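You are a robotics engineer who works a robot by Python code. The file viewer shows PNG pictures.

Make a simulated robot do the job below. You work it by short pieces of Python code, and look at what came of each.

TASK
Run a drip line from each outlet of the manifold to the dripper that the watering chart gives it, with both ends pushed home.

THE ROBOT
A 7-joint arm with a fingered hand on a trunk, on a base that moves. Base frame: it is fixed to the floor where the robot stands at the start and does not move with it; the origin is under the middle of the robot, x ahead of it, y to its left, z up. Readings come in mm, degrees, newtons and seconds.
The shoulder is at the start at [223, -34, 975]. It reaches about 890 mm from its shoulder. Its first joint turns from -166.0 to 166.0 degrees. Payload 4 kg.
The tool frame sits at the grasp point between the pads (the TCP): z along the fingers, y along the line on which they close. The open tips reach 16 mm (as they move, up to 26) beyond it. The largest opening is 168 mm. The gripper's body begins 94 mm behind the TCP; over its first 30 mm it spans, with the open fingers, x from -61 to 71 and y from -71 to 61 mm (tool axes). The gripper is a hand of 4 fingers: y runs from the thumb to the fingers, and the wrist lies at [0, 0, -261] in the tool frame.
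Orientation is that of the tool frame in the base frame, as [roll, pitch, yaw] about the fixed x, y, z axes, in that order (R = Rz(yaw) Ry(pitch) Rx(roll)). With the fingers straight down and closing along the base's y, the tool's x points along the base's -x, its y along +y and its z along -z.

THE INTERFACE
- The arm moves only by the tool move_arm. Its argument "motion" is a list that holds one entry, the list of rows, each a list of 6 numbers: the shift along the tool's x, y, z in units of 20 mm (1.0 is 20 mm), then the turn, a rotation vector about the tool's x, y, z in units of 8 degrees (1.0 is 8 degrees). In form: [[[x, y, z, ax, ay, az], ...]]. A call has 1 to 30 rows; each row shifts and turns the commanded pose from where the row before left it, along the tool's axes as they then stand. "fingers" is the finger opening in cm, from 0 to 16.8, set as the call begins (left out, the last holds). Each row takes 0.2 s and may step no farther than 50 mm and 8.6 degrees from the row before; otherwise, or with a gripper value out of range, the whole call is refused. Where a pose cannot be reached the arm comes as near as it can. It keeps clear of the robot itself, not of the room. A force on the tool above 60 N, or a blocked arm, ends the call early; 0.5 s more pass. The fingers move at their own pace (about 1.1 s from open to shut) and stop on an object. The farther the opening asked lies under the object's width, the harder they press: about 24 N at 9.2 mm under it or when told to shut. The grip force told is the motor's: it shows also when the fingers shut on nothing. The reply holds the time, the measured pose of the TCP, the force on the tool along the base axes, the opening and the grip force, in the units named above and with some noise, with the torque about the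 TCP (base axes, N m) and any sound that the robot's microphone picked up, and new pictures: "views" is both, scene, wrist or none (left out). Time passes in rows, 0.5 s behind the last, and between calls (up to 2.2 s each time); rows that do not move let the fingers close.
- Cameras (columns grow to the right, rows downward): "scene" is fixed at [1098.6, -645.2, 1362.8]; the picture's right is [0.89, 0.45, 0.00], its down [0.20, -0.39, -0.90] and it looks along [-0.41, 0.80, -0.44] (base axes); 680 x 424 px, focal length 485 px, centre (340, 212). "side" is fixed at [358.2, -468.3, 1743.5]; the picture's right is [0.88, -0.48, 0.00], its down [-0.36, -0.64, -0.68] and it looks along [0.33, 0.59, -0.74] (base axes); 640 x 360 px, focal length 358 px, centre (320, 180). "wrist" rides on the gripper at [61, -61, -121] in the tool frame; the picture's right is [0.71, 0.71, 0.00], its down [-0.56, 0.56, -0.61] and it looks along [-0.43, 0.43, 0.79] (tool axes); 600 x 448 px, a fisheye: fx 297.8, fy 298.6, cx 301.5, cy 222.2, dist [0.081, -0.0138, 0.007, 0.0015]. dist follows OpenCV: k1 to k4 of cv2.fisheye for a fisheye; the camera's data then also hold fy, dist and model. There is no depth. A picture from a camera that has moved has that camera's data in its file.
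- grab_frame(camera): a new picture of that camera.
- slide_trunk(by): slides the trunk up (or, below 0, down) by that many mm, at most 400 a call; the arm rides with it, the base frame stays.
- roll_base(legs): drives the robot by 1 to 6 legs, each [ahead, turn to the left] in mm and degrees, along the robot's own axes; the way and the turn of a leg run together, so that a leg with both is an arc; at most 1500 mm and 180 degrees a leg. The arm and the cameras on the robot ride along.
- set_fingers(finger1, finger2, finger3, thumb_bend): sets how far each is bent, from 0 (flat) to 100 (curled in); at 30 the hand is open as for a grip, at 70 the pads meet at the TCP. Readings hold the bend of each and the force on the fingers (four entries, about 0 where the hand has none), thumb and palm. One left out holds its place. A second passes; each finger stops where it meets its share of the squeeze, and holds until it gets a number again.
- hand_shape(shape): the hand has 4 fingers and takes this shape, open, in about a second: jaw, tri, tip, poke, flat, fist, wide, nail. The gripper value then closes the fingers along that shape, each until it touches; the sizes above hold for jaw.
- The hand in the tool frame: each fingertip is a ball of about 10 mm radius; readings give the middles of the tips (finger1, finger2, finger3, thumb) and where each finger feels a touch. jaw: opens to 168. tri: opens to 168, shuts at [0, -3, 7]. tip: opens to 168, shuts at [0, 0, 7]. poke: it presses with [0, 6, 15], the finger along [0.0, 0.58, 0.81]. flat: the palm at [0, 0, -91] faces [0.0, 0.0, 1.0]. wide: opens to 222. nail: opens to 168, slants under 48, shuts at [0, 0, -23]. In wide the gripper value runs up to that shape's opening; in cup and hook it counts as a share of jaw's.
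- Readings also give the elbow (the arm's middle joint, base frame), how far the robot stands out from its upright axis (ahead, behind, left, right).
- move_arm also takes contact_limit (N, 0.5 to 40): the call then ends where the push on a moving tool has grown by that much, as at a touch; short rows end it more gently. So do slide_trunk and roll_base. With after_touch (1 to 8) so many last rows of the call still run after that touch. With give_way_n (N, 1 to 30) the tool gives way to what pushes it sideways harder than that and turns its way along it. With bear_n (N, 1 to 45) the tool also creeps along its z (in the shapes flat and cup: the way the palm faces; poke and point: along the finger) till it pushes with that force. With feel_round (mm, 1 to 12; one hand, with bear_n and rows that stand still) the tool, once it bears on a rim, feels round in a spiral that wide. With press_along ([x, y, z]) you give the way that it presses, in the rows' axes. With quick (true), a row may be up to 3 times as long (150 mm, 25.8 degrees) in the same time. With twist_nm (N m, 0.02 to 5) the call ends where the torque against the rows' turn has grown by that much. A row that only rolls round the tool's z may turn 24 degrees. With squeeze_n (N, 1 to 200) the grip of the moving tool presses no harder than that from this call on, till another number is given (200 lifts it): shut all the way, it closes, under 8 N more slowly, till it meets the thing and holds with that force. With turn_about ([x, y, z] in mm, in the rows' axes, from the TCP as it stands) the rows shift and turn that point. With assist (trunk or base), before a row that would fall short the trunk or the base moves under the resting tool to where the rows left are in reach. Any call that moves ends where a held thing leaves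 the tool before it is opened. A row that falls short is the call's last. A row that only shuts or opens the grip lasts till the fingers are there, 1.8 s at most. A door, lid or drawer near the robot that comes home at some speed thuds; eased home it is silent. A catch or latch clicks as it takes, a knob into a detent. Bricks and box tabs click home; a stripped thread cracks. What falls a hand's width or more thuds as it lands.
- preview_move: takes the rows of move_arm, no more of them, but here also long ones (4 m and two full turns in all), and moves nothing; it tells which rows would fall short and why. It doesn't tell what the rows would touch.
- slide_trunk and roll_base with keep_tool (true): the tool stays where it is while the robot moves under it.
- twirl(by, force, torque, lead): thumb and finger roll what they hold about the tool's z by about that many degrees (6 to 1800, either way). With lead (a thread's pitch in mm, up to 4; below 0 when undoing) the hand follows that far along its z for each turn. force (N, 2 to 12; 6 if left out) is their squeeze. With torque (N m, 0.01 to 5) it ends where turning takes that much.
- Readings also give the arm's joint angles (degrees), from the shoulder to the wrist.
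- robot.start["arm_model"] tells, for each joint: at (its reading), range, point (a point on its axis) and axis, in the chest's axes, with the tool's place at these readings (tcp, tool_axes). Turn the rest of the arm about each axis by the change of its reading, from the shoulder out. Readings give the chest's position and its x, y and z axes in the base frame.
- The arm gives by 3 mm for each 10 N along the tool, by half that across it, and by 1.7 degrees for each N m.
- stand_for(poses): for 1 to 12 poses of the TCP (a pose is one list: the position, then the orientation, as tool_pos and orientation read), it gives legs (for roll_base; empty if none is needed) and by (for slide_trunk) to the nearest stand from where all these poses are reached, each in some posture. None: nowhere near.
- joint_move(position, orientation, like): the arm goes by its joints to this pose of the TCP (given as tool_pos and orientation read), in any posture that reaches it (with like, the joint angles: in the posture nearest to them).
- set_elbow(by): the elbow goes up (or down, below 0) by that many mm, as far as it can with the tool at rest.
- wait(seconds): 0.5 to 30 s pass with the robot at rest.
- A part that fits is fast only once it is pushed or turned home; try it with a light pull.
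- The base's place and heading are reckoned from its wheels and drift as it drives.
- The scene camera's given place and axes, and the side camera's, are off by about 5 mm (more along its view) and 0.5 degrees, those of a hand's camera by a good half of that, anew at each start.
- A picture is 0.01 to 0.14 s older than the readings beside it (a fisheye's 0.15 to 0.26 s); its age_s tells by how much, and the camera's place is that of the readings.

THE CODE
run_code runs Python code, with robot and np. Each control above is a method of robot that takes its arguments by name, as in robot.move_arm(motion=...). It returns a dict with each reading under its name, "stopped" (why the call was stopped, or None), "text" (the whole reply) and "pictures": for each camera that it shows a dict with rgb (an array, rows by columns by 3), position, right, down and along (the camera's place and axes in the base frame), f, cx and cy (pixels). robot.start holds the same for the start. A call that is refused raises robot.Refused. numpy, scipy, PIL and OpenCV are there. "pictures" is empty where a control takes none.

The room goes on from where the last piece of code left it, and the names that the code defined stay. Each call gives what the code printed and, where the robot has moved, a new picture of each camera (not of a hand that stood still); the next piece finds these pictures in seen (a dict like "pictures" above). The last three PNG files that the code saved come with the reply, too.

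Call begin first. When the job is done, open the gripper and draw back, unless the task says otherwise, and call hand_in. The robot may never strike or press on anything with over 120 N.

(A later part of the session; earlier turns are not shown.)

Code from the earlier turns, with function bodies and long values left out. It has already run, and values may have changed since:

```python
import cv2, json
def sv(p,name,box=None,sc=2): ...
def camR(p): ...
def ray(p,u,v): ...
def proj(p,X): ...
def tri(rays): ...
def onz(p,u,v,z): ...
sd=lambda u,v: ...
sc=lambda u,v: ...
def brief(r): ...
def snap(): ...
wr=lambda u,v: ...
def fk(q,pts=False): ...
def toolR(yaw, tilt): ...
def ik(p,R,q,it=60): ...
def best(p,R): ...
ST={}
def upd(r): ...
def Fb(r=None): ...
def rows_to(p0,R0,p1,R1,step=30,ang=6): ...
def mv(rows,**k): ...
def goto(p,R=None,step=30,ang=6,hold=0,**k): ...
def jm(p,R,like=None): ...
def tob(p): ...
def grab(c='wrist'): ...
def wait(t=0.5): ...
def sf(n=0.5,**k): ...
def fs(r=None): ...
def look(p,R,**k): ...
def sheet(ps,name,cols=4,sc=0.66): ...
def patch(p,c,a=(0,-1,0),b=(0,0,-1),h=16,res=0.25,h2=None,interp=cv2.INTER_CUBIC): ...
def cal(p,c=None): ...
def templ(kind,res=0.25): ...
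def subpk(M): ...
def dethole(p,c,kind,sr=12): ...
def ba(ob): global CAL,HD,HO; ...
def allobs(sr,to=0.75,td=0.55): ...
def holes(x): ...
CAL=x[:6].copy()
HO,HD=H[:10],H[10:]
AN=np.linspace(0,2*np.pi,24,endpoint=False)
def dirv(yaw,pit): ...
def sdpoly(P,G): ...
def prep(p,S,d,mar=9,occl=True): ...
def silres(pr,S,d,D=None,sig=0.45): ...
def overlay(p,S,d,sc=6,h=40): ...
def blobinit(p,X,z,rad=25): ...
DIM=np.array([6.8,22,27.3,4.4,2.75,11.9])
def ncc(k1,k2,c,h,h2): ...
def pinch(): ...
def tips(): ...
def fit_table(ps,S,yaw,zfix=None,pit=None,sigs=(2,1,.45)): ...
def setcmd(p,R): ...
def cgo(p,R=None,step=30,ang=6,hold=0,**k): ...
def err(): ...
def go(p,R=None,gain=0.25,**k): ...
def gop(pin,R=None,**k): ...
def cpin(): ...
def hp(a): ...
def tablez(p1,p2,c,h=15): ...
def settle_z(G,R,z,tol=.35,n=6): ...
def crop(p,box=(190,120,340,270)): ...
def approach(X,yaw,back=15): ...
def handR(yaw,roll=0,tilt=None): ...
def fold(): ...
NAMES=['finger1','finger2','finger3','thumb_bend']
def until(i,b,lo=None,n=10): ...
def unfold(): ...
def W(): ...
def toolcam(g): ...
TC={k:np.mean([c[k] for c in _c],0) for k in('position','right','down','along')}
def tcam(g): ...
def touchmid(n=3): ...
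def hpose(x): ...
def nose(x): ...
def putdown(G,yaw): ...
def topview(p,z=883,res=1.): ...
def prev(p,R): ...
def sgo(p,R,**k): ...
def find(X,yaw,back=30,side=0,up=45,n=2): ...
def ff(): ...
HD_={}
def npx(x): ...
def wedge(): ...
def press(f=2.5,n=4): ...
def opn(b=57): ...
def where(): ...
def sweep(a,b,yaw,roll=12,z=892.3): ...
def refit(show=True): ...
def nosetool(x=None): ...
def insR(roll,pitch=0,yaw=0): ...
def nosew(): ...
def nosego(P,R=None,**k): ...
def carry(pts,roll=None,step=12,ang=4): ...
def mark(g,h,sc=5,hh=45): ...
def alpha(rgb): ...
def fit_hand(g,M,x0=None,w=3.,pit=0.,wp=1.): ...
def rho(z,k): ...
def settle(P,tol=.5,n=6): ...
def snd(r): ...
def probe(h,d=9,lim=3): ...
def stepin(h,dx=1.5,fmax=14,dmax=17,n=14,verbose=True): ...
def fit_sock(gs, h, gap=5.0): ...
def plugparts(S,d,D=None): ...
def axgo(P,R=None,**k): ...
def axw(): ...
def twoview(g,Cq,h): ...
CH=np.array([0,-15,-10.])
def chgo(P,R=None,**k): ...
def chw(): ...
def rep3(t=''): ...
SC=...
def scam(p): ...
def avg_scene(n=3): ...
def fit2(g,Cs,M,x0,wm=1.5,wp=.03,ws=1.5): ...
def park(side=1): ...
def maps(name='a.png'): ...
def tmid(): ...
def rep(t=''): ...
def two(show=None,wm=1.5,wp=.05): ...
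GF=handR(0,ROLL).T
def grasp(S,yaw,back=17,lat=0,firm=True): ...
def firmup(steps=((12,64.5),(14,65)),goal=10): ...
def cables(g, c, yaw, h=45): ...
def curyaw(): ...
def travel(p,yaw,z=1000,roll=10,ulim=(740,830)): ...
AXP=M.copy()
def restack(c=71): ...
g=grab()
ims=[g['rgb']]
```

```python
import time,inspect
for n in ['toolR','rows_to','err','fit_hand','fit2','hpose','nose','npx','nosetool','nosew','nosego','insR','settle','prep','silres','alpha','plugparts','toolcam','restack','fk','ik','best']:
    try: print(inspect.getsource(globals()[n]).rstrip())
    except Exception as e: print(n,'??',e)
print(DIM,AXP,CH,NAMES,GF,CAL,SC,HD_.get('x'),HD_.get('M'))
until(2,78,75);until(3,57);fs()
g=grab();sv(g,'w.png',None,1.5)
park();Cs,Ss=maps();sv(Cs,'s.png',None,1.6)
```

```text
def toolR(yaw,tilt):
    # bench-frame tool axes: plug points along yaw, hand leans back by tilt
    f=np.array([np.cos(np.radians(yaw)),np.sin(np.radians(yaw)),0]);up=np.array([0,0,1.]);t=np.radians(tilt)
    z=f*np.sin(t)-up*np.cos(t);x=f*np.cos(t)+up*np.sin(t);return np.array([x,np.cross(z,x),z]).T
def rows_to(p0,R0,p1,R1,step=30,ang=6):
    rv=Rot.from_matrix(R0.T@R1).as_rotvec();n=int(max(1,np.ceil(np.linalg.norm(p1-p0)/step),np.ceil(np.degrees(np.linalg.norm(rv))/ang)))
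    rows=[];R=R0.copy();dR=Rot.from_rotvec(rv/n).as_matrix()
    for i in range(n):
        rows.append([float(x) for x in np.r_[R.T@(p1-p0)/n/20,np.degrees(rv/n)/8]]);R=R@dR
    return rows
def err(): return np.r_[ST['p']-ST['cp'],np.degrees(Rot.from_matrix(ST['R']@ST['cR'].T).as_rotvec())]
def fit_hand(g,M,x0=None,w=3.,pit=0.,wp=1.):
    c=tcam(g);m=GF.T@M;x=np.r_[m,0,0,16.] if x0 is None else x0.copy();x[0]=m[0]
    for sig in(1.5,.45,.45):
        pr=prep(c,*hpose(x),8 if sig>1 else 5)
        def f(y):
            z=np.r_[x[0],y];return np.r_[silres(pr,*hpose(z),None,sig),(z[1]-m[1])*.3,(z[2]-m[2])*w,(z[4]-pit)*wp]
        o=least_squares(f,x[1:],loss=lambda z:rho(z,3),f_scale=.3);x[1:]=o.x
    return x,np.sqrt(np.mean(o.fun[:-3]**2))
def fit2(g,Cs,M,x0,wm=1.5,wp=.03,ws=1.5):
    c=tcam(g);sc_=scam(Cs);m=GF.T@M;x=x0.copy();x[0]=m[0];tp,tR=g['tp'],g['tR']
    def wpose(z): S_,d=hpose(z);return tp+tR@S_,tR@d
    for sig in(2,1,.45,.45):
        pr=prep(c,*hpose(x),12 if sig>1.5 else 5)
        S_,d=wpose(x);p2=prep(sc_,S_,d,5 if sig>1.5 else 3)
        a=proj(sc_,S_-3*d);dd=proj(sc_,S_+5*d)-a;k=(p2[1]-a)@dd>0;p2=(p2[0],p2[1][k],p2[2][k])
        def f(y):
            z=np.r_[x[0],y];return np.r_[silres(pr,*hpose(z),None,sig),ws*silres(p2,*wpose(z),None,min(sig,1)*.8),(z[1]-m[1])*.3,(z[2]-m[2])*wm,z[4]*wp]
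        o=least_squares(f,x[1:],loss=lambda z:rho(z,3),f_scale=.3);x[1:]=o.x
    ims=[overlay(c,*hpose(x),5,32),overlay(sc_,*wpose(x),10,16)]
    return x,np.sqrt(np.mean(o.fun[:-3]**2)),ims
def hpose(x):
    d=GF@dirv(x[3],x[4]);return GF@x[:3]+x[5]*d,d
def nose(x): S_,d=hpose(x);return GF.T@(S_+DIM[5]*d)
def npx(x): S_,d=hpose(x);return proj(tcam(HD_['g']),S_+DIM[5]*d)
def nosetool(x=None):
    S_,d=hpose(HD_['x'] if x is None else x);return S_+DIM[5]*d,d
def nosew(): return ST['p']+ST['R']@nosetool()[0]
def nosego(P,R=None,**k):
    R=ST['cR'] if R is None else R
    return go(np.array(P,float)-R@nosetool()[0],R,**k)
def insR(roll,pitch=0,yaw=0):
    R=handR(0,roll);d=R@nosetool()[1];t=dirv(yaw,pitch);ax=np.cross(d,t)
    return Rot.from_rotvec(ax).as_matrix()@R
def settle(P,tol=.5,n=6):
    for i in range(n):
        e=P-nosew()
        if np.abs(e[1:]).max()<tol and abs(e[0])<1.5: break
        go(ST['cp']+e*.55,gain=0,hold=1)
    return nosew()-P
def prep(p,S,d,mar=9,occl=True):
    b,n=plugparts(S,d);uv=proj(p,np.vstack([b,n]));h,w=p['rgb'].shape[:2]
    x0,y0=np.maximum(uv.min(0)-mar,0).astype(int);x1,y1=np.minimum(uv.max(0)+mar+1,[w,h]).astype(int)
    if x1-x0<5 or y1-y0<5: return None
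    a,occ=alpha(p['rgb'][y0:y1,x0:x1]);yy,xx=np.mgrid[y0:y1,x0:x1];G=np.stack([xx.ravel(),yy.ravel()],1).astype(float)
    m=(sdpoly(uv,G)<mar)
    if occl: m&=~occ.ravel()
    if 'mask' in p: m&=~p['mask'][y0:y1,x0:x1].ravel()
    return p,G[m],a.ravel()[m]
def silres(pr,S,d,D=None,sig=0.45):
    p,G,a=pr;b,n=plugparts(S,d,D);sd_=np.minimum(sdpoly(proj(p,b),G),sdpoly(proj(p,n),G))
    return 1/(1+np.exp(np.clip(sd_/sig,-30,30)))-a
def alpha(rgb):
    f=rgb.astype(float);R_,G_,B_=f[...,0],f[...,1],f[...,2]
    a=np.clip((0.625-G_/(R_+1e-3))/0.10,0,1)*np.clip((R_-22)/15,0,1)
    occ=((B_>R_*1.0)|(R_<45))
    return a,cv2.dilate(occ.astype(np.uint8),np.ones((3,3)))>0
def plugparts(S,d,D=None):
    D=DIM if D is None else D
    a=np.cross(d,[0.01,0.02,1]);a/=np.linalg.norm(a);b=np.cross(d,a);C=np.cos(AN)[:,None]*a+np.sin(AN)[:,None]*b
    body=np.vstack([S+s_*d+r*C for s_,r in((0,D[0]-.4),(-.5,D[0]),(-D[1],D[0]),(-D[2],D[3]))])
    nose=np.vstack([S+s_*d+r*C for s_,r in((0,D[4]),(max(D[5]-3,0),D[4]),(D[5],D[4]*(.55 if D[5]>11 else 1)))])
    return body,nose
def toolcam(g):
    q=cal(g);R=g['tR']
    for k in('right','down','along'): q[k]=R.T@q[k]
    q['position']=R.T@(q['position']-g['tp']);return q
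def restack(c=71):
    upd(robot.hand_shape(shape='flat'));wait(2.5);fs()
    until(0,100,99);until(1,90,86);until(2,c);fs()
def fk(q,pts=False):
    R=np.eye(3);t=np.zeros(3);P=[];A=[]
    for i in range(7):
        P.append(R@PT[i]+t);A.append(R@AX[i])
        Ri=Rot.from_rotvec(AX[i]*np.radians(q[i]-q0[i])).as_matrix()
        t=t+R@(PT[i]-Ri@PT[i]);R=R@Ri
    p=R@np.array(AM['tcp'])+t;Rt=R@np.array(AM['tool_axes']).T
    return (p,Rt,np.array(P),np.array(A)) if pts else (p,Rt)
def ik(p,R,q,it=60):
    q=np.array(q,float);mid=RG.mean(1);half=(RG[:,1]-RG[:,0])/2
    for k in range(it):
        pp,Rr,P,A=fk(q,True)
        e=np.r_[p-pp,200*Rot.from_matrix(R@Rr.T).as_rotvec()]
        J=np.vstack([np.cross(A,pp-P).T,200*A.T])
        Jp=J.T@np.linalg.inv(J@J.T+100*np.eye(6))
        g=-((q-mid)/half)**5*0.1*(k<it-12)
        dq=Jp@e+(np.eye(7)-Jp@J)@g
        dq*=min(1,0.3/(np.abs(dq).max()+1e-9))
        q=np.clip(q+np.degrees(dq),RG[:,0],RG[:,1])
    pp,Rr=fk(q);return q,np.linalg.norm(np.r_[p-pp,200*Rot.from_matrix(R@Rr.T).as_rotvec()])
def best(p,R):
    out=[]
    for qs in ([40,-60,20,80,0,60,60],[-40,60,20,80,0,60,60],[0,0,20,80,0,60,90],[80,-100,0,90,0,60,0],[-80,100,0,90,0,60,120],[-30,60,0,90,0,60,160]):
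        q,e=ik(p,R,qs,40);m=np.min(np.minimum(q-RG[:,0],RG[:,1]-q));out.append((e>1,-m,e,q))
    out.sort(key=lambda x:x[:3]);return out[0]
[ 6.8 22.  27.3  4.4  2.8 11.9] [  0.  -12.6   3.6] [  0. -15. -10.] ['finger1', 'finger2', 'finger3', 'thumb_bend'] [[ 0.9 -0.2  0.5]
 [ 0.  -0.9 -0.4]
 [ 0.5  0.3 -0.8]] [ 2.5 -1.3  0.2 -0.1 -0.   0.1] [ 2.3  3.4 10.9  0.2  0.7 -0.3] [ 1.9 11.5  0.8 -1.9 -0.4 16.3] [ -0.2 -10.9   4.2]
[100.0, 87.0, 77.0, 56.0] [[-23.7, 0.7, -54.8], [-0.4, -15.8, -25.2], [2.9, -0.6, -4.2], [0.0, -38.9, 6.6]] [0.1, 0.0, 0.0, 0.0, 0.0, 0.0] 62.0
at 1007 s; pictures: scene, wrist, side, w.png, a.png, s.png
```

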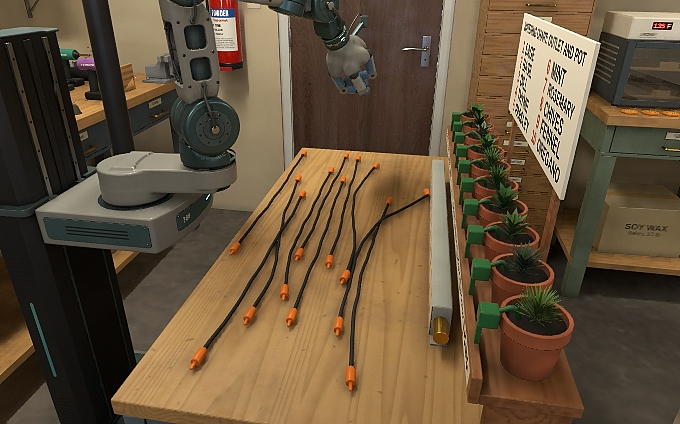

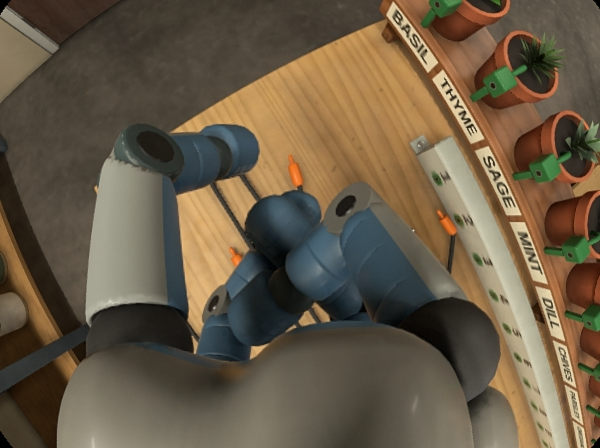

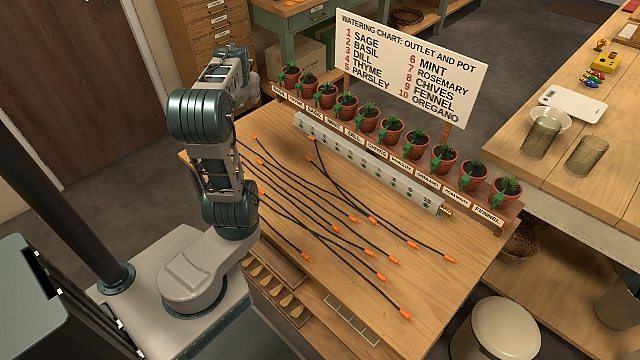

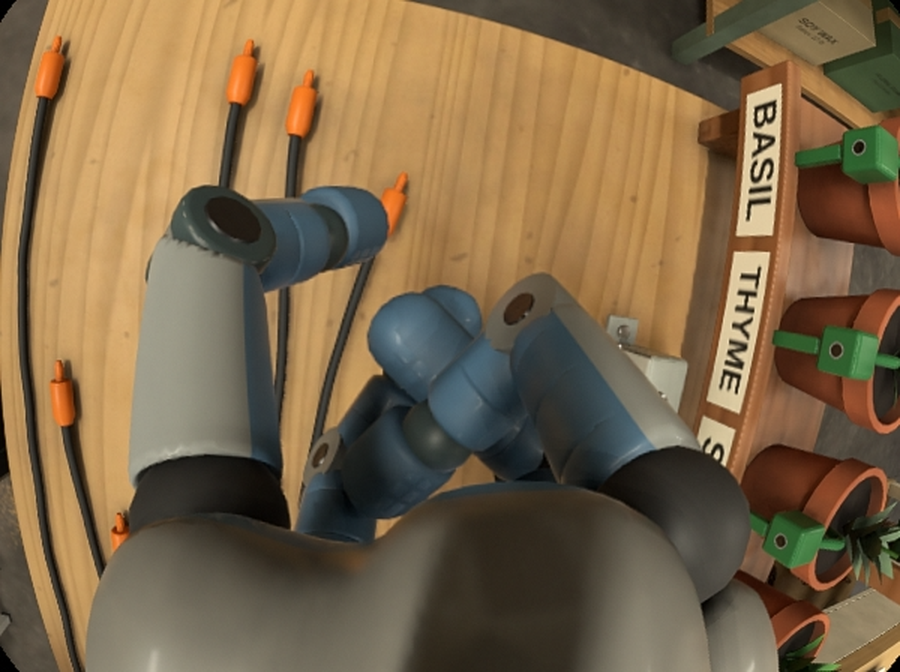

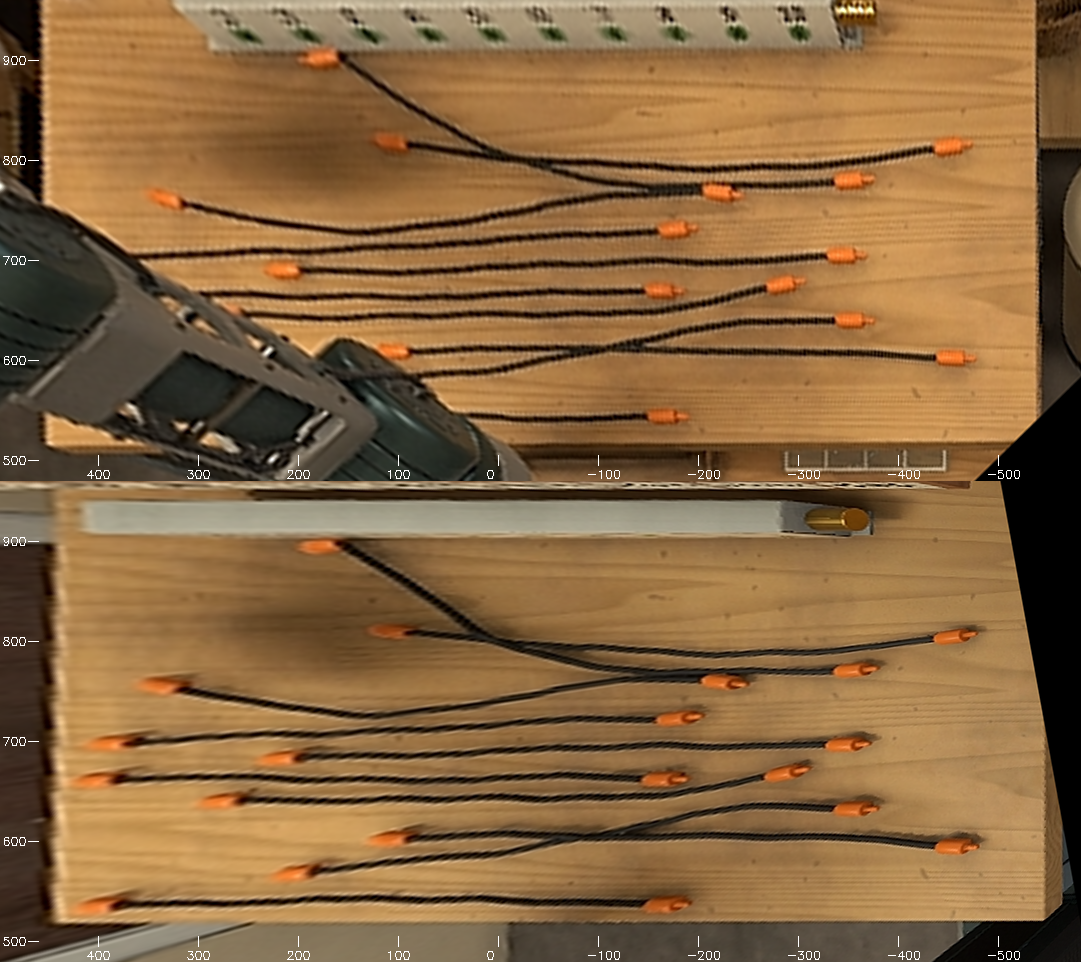

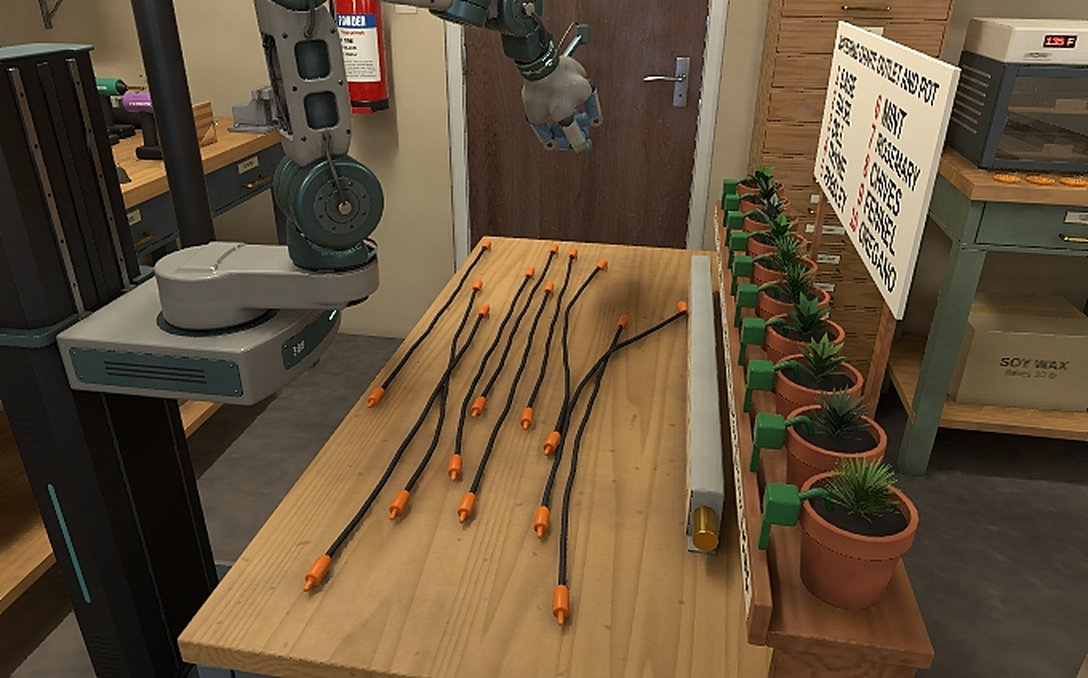

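```python
t0=time.time()
travel(np.array([800,-420]),-85,z=1000,roll=15)
S,yw=find([807,-465],-85)
sv(overlay(cal(ST['g']),S,dirv(yw,0),6,40),'a.png',None,1);fs();print(time.time()-t0)
```

```text
plug [ 805.5 -468.7  886.3] -82.1 0.11 [53.7, -34.9, 20.3, 118.0, 19.8, 8.7, 154.6]
[100.0, 87.0, 77.0, 56.0] [[-23.7, 0.7, -54.8], [-0.4, -15.8, -25.2], [2.9, -0.6, -4.2], [0.0, -38.9, 6.6]] [0.1, 0.1, 0.1, 0.1, 0.0, 0.0] 62.0
11.46621060371399
at 1017 s; pictures: scene, wrist, side, a.png
```

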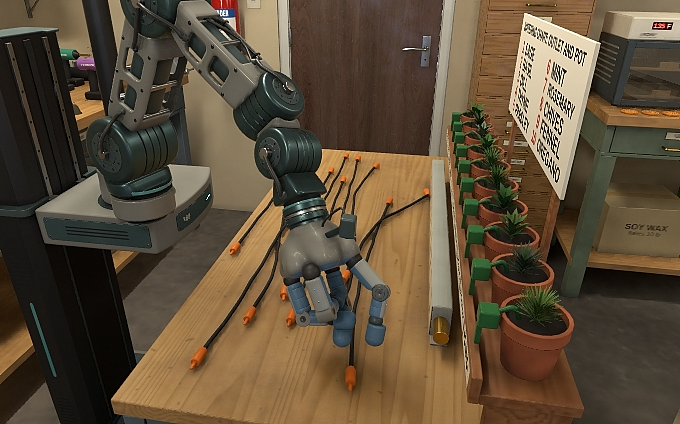

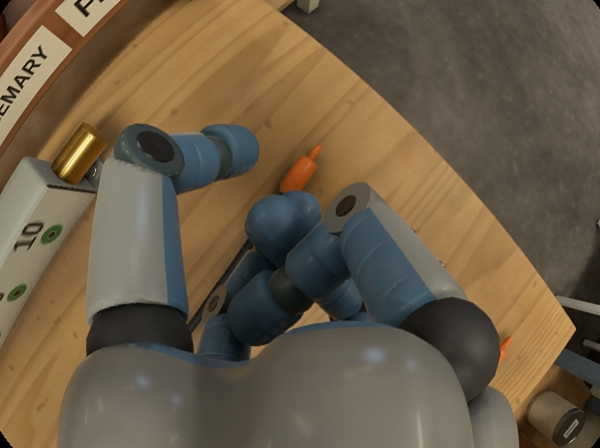

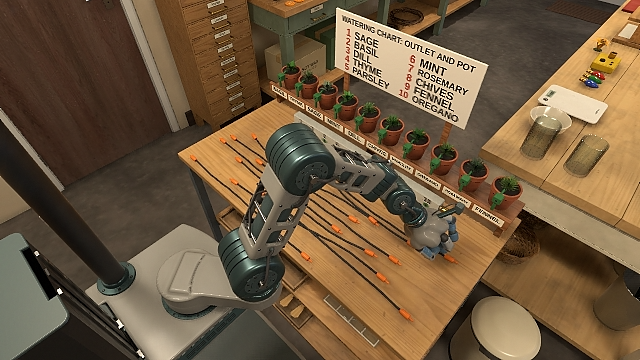

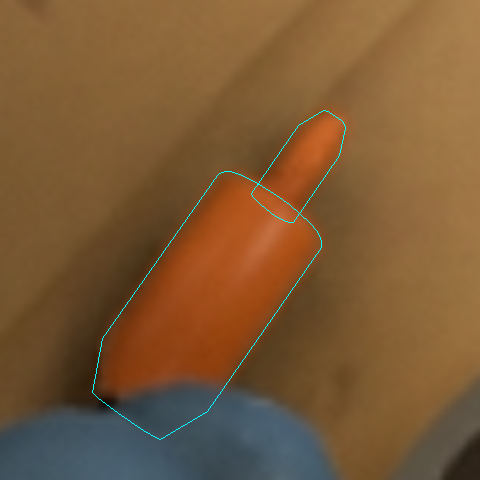

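```python
def inhand(n=2,x0=None):
    M=touchmid(n)
    if M is None: M=HD_['M']
    g=grab();x,e=fit_hand(g,M,x0);HD_.update(M=M,x=x,g=g)
    print('in hand',x,round(e,2),'M',M,'nose',nose(x),'ff',ff());return x,e
ok=grasp(S,yw,firm=False)
if ok:
    inhand();rep3();sv(overlay(tcam(HD_['g']),*hpose(HD_['x']),6,45),'a.png',None,1)
    C=grab('scene');uv=proj(scam(C),pinch()).astype(int);sv(C,'b.png',(uv[0]-45,uv[1]-45,uv[0]+45,uv[1]+35),8)
```

```text
STOPPED stopped in row 7: the force on the tool changed by as much as was asked; the commanded pose now lies on the row's line, as far along as the tool got
down F [ 0.6 -0.2  3.1] ff (3.7, 0.1) tips [[5.2, -0.6, -5.7], [0.0, -38.9, 6.6]] z [889.7 892.3] touch [[-2.3, 2.6, -7.1], None]
shut F [0.6 1.6 7. ] ff (4.3, 10.4) tips [[3.9, -0.4, -4.8], [0.0, -26.1, 7.0]] z [891.4 890.6] touch [[-0.1, -4.2, -1.9], [-2.5, -23.9, 14.1]]
up F [ 0.4  0.1 -0.4] ff (6.5, 5.6) tips [[4.4, -0.4, -6.5], [0.3, -24.7, 7.2]] z [901.5 898.2] touch [[0.4, -5.1, -1.3], [0.8, -18.0, 5.5]]
in hand [ 1.6 12.6  2.5 -1.4 -0.3 17.9] 0.14 M [  0.4 -11.3   2.6] nose [31.4 11.8  2.3] ff (6.5, 5.7)
 F [-0.   0.4 -0.2] [88.0, 78.0, 63.0] ff [0.1 6.5 5.7] tips [[-0.3, -17.5, -26.5], [4.4, -0.4, -6.5], [0.3, -24.7, 7.2]] touch [None, [0.2, -5.0, -0.6], [1.2, -17.8, 5.8]]
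at 1029 s; pictures: scene, wrist, side, a.png, b.png
```

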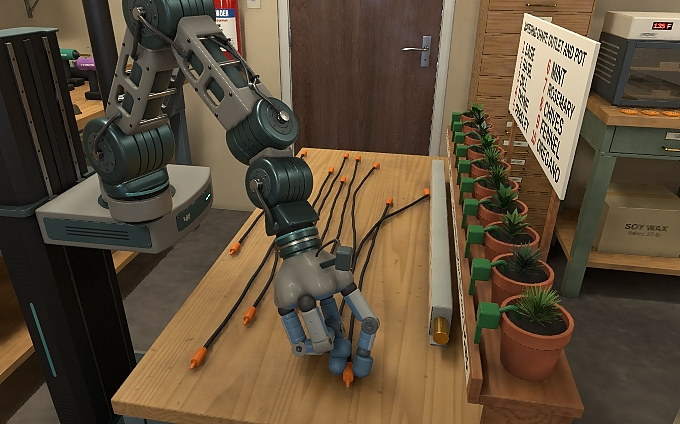

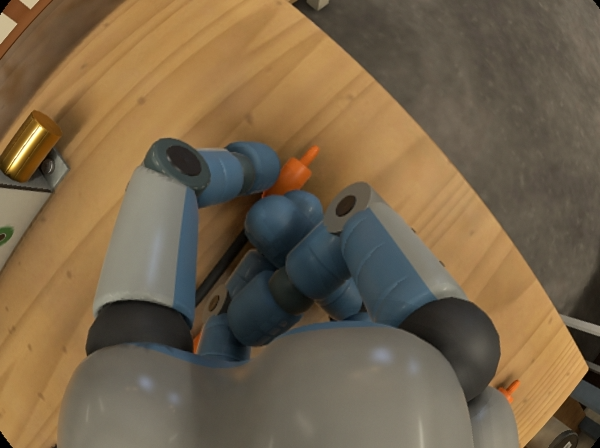

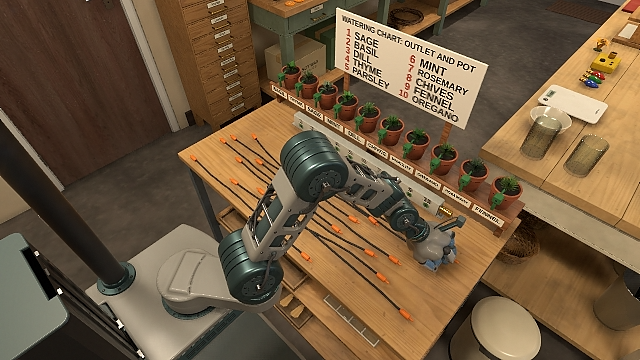

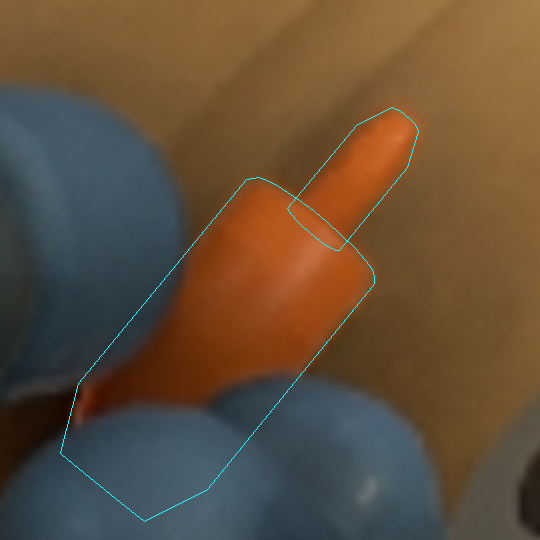

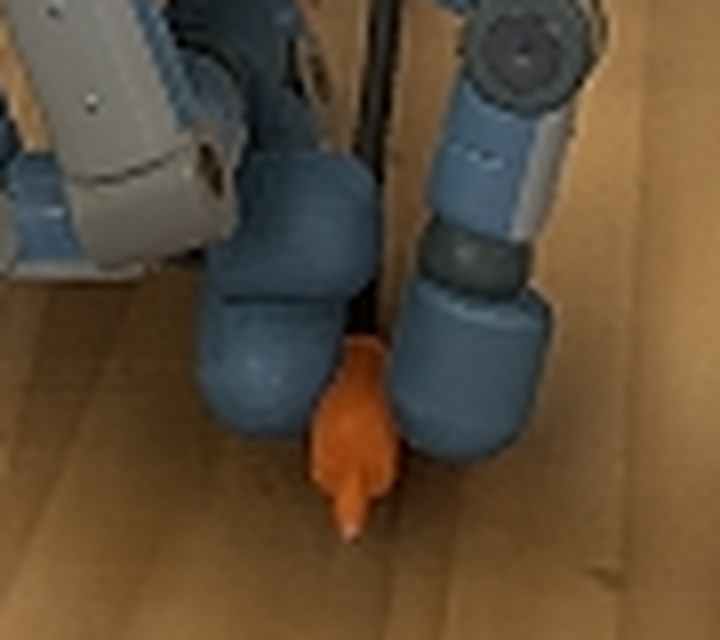

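```python
def carry(pts,step=15,ang=5,lo=2):
    for p_,y,ro in pts:
        r=sgo(p_,handR(y,ro),step=step,ang=ang);print(np.round(p_),y,ff(),tmid())
        if r['stopped'] or min(ff())<lo: raise Exception('stop in carry '+str(ff()))
h=HO[8]
carry([([802,-445,920],-75,23),([800,-380,925],-45,23),([825,-300,920],-15,23),([858,h[1],908],0,23)])
inhand(2,HD_['x']);two()
print(nosew()-h,ST['R']@nosetool()[1]);sheet(HD_['ims'],'a.png',2,1.5)
```

```text
[ 802 -445  920] -75 (6.5, 5.6) [ -0.1 -11.5   2.5]
[ 800 -380  925] -45 (6.6, 5.6) [  0.6 -11.4   2.7]
[ 825 -300  920] -15 (6.8, 5.6) [  0.5 -11.5   2.5]
[ 858. -252.  908.] 0 (6.7, 5.6) [  0.3 -11.2   2.1]
in hand [ 1.7 12.2  2.6 -0.9 -0.4 17.9] 0.11 M [  0.5 -11.4   2.5] nose [31.5 11.7  2.4] ff (6.7, 5.7)
two [ 2.  12.2  2.8 -0.6 -5.  17.8] 0.13 nose [31.6 11.9  0.2] M [  0.9 -11.5   2.4] ff (6.6, 5.6)
[-15.5  -2.9   0.9] [ 1.  -0.  -0.1]
at 1037 s; pictures: scene, wrist, side, a.png
```

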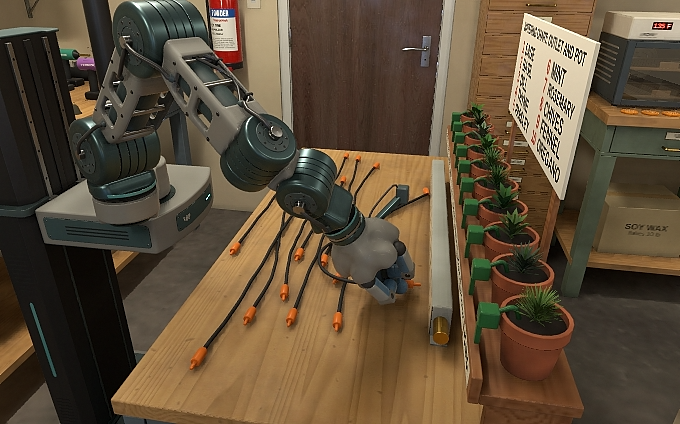

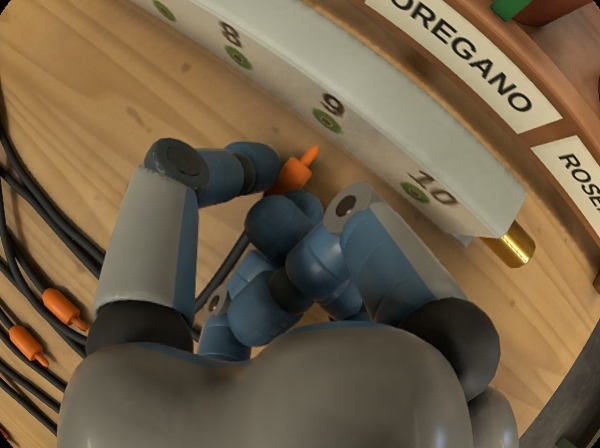

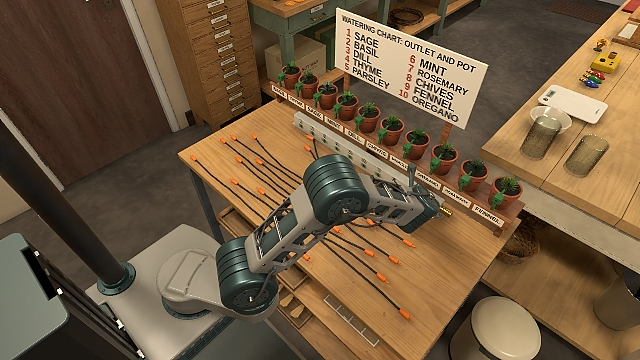

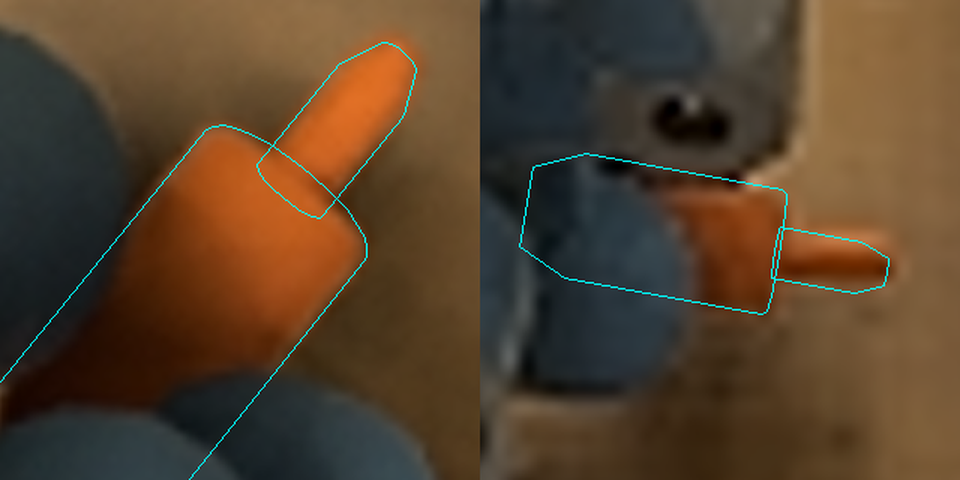

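```python
x,e=fit_hand(HD_['g'],HD_['M'],HD_['x'],pit=-1.);HD_['x']=x;print(x,nose(x))
R=insR(23);nosego(h+[-8,0,.7],R,hold=2);print(settle(h+[-4,0,.7]));wait(.5)
g=grab();print(Fb(),dethole(cal(g),h,'o',5))
C=scam(avg_scene());S_,d_=hpose(HD_['x']);im2=overlay(C,g['tp']+g['tR']@S_,g['tR']@d_,9,25)
sheet([mark(g,h),im2],'a.png',2,1.4)
```

```text
[ 2.  12.2  2.9 -0.8 -1.4 17.6] [31.5 11.8  2.2]
[-0.3 -0.3  0.2]
[-0.1  0.  -0. ] (0.9121801257133484, array([319.7, 140. ]), array([ 904.3, -251.2,  904.5]))
at 1040 s; pictures: scene, wrist, side, a.png
```

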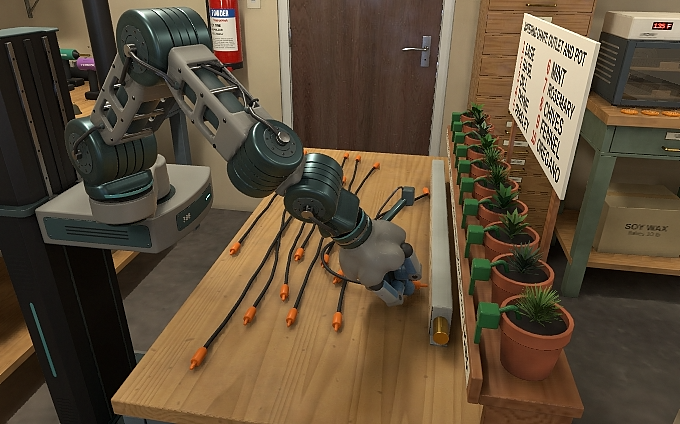

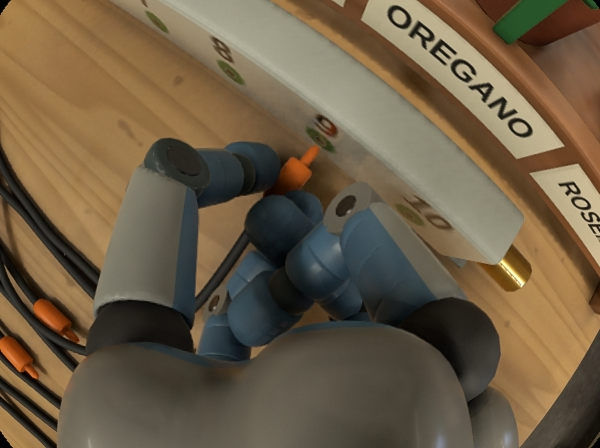

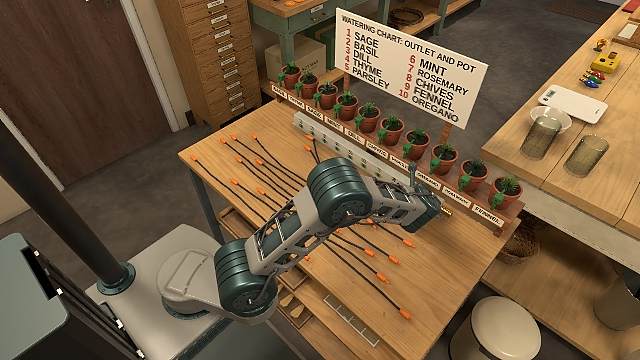

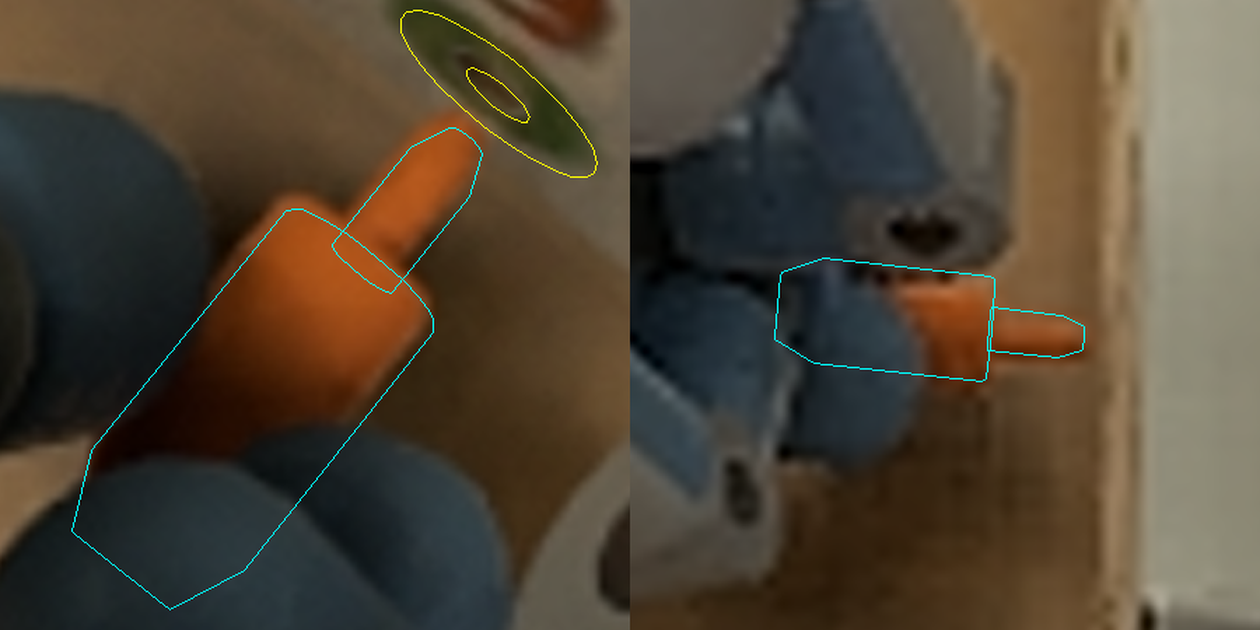

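```python
def wcam(g):
    q=tcam(g);q=dict(q)
    for k in('right','down','along'): q[k]=g['tR']@q[k]
    q['position']=g['tp']+g['tR']@q['position'];return q
for i in range(3):
    wait(.5);g=grab();print(nosew()-h,dethole(wcam(g),h,'o',5)[2]-h,dethole(cal(g),h,'o',5)[2]-h)
probe(h,d=8,lim=2)
g=grab();x,e=fit_hand(g,HD_['M'],HD_['x'],pit=-1.);print(x,e,nose(x))
C=scam(avg_scene());S_,d_=hpose(HD_['x']);im2=overlay(C,g['tp']+g['tR']@S_,g['tR']@d_,9,25)
sheet([mark(g,h),im2],'a.png',2,1.4)
```

```text
[-4.5 -0.4  1.1] [ 0.   0.7 -0.8] [0.  1.2 2.2]
[-4.5 -0.4  1.1] [ 0.   0.7 -0.8] [0.  1.2 2.2]
[-4.5 -0.4  1.1] [ 0.   0.7 -0.8] [0.  1.2 2.2]
STOPPED stopped in row 7: the force on the tool changed by as much as was asked; the commanded pose now lies on the row's line, as far along as the tool got
probe [0.5 0.2 0.5] F [-0.   0.5  0.1] ff (6.2, 5.9) []
[ 2.  12.2  2.9  0.1 -1.7 17.5] 0.16750521443753918 [31.3 12.2  2. ]
at 1044 s; pictures: scene, wrist, side, a.png
```

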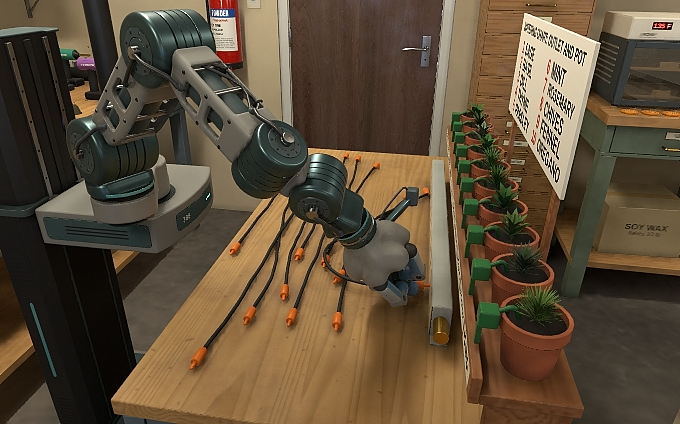

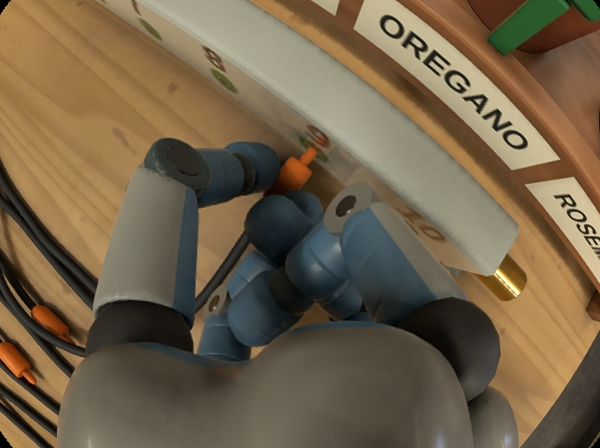

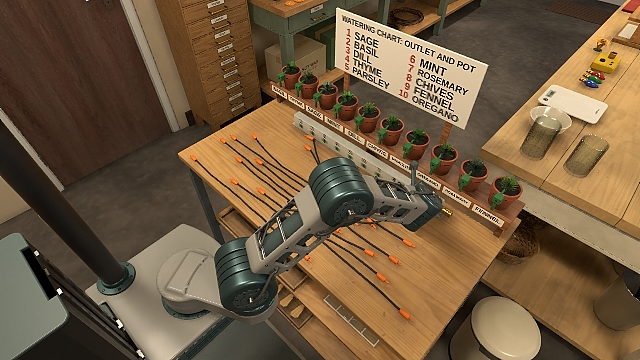

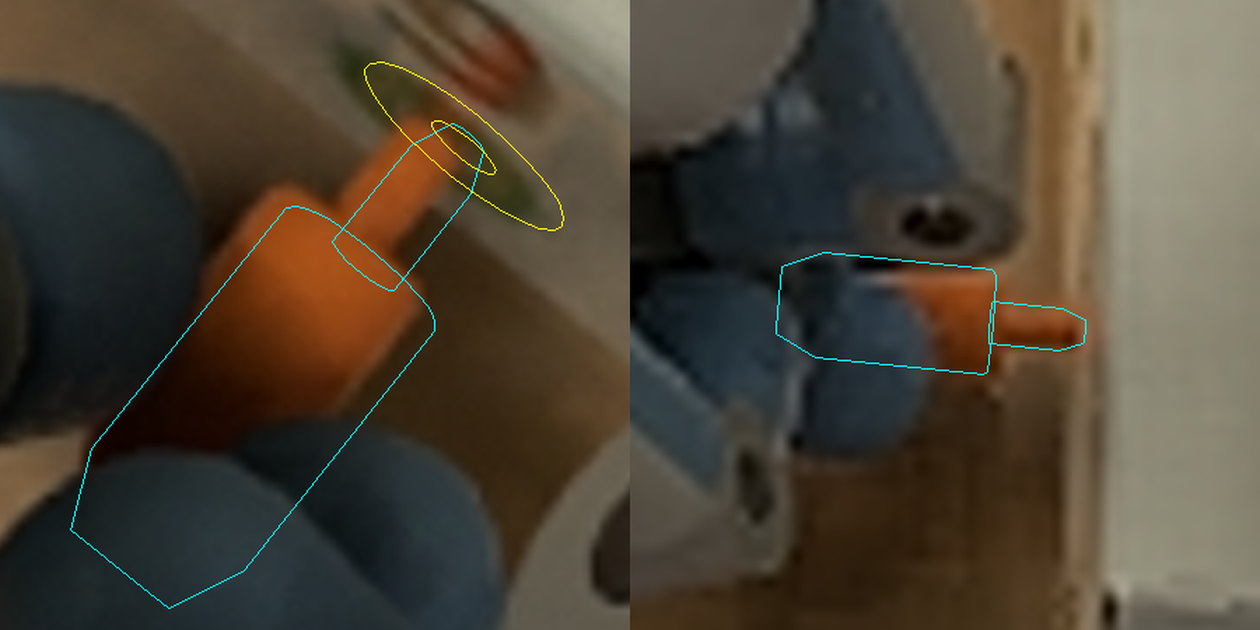

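```python
def mark(g,h,sc=5,hh=45):
    c=wcam(g);S_,d=hpose(HD_['x']);S_=g['tp']+g['tR']@S_;d=g['tR']@d;im=overlay(c,S_,d,sc,hh)
    o=(proj(c,S_-5*d)-hh).astype(int)
    for rr in (2.9,9):
        q=(proj(c,h+rr*np.stack([0*AN,np.cos(AN),np.sin(AN)],1))-o)*sc;cv2.polylines(im,[q.round().astype(np.int32)],True,(255,255,0),1)
    return im
def cpose(g):
    # tool pose as the wrist picture's camera data give it
    c=cal(g);Rt=camR(c).T@camR(tcam(g));return c['position']-Rt@TC['position'],Rt
ims=[]
for i in range(6):
    r=go(ST['cp']+[1.,0,0],gain=0,hold=3);F=Fb();s_=snd(r);g=grab();p_,R_=cpose(g);nt=nosetool()[0]
    print('cmd',ST['cp']+ST['cR']@nt-h,'read',nosew()-h,'cam',p_+R_@nt-h,'F',F,ff(),tmid(),s_);ims.append(mark(g,h,4,45))
    if -F[0]>4: break
sheet(ims,'a.png',3,1.2)
```

```text
cmd [ 1.6 -0.7  1.3] read [ 1.3 -0.   0.6] cam [ 1.5 -0.4  1.7] F [-2.   0.4 -0.4] (6.3, 5.9) [ -0.2 -11.1   2.5] []
cmd [ 2.6 -0.7  1.3] read [1.4 0.4 1.8] cam [ 1.3 -0.6  1.6] F [-3.4  0.4 -0.2] (6.3, 5.8) [  1.  -11.    2.1] []
cmd [ 3.6 -0.7  1.3] read [3.3 0.2 2.6] cam [2.6 1.3 0.9] F [-3.5  0.4 -0.2] (6.5, 5.8) [  0.8 -11.3   2.2] []
cmd [ 4.6 -0.7  1.3] read [ 4.8 -0.3  2.2] cam [4.3 0.4 2.2] F [-3.8 -0.   0.1] (6.8, 5.8) [  1.4 -11.5   3. ] []
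cmd [ 5.6 -0.7  1.3] read [ 4.  -0.1  2. ] cam [ 4.3 -0.7  3.2] F [-4.8  0.8 -0.1] (6.2, 6.1) [  0.5 -11.6   2.2] []
at 1049 s; pictures: scene, wrist, side, a.png
```

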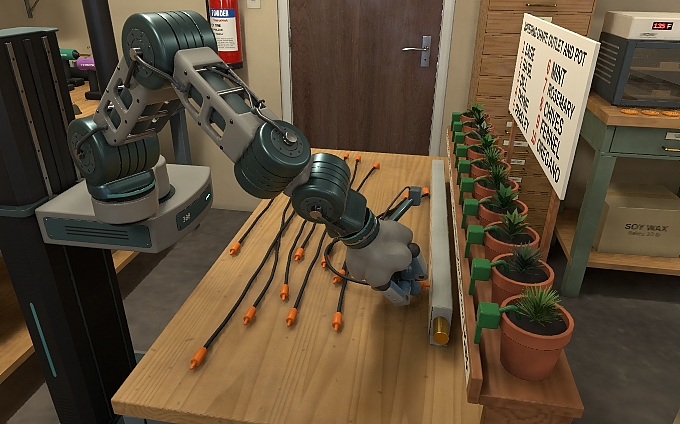

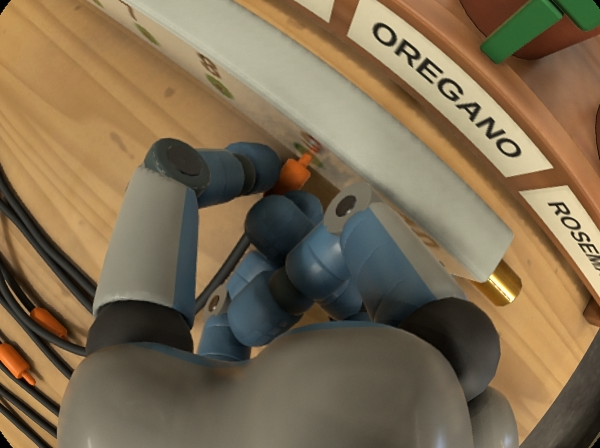

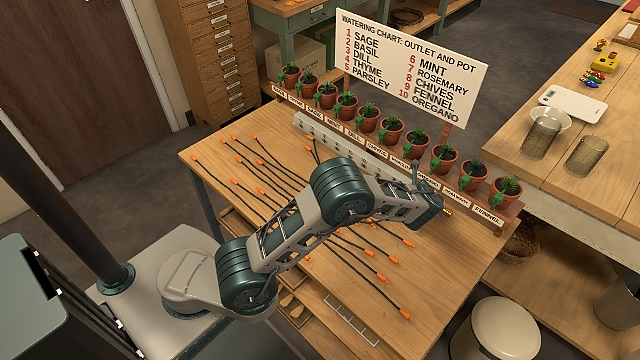

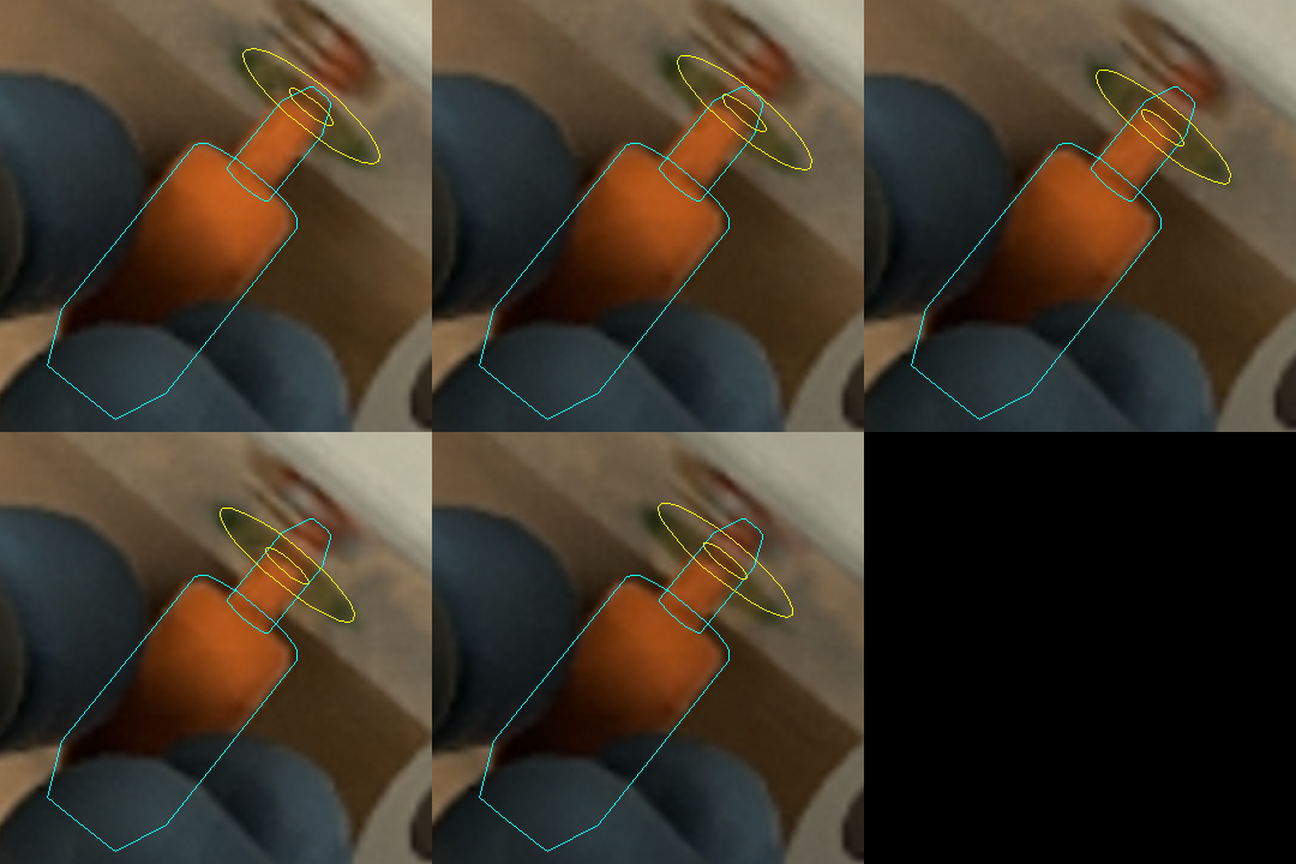

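```python
A0=ST['cp']+ST['cR']@nosetool()[0];A0[0]=h[0];print(A0-h)
go(ST['cp']+[-1,0,0],gain=0,hold=1);opn(58);rep('open')
g1=grab()
PP=np.array([1.,-9.3,.8])
R=ST['cR'].copy();go(ST['cp']+[-14,-.5,0],gain=0,step=5)
go(A0+[-7.7-32,0,0]-R@PP,R,gain=0,step=3,hold=2);rep('behind');g2=grab()
mv([[0.]*6],squeeze_n=16)
for b in (63,65,66.5,67.5): upd(robot.set_fingers(thumb_bend=b));rep3(str(b))
wait(.5);g3=grab();rep3()
C=scam(avg_scene())
sheet([overlay(wcam(g),h+[-7.7,0,0],dirv(0,0),4,55) for g in (g1,g2,g3)]+[overlay(C,h+[-7.7,0,0],dirv(0,0),10,22)],'a.png',2,1.3)
```

```text
[ 0.  -0.7  1.3]
open F [-0.  -0.9  0.4] ff (1.2, 0.0) tips [[3.2, 0.2, -5.4], [-0.5, -37.1, 7.1]] z [905.3 908.2] touch [[-0.9, -5.3, -7.0], None]
behind F [-0.2 -0.1 -0.2] ff (0.6, 0.0) tips [[3.2, 0.2, -5.4], [-0.2, -36.1, 6.8]] z [906.5 909.4] touch [[1.7, -3.0, -2.1], None]
63 F [-0.2 -0.5 -0.1] [87.0, 77.0, 63.0] ff [0.  0.8 0. ] tips [[-0.3, -17.5, -26.5], [3.2, 0.2, -5.4], [0.7, -25.5, 7.1]] touch [None, [1.8, -4.0, -2.1], None]
65 F [-1.2 -0.3  0.2] [87.0, 77.0, 65.0] ff [ 0.1 11.5  7.8] tips [[-0.3, -17.5, -26.5], [3.2, 0.2, -5.4], [0.0, -21.4, 7.9]] touch [None, [5.1, -4.6, 4.8], [3.5, -14.6, 6.0]]
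66.5 F [-2.8 -0.6  0.3] [87.0, 77.0, 66.0] ff [ 0.  14.   8.8] tips [[-0.3, -17.5, -26.5], [3.2, 0.2, -5.4], [-0.5, -20.4, 8.6]] touch [None, [4.6, -5.5, 5.1], [4.2, -13.0, 8.1]]
67.5 F [-3.5 -0.6  0.3] [87.0, 77.0, 67.0] ff [ 0.1 15.9 11.3] tips [[-0.3, -17.5, -26.5], [3.2, 0.2, -5.4], [-0.3, -19.1, 7.9]] touch [None, [5.7, -5.2, 4.9], [4.1, -13.7, 8.5]]
 F [-4.2 -1.1 -0.1] [87.0, 77.0, 67.0] ff [ 0.  15.9 11.1] tips [[-0.3, -17.5, -26.5], [3.2, 0.2, -5.4], [-0.3, -19.1, 7.9]] touch [None, [6.0, -4.9, 5.1], [4.3, -13.8, 7.8]]
at 1058 s; pictures: scene, wrist, side, a.png
```

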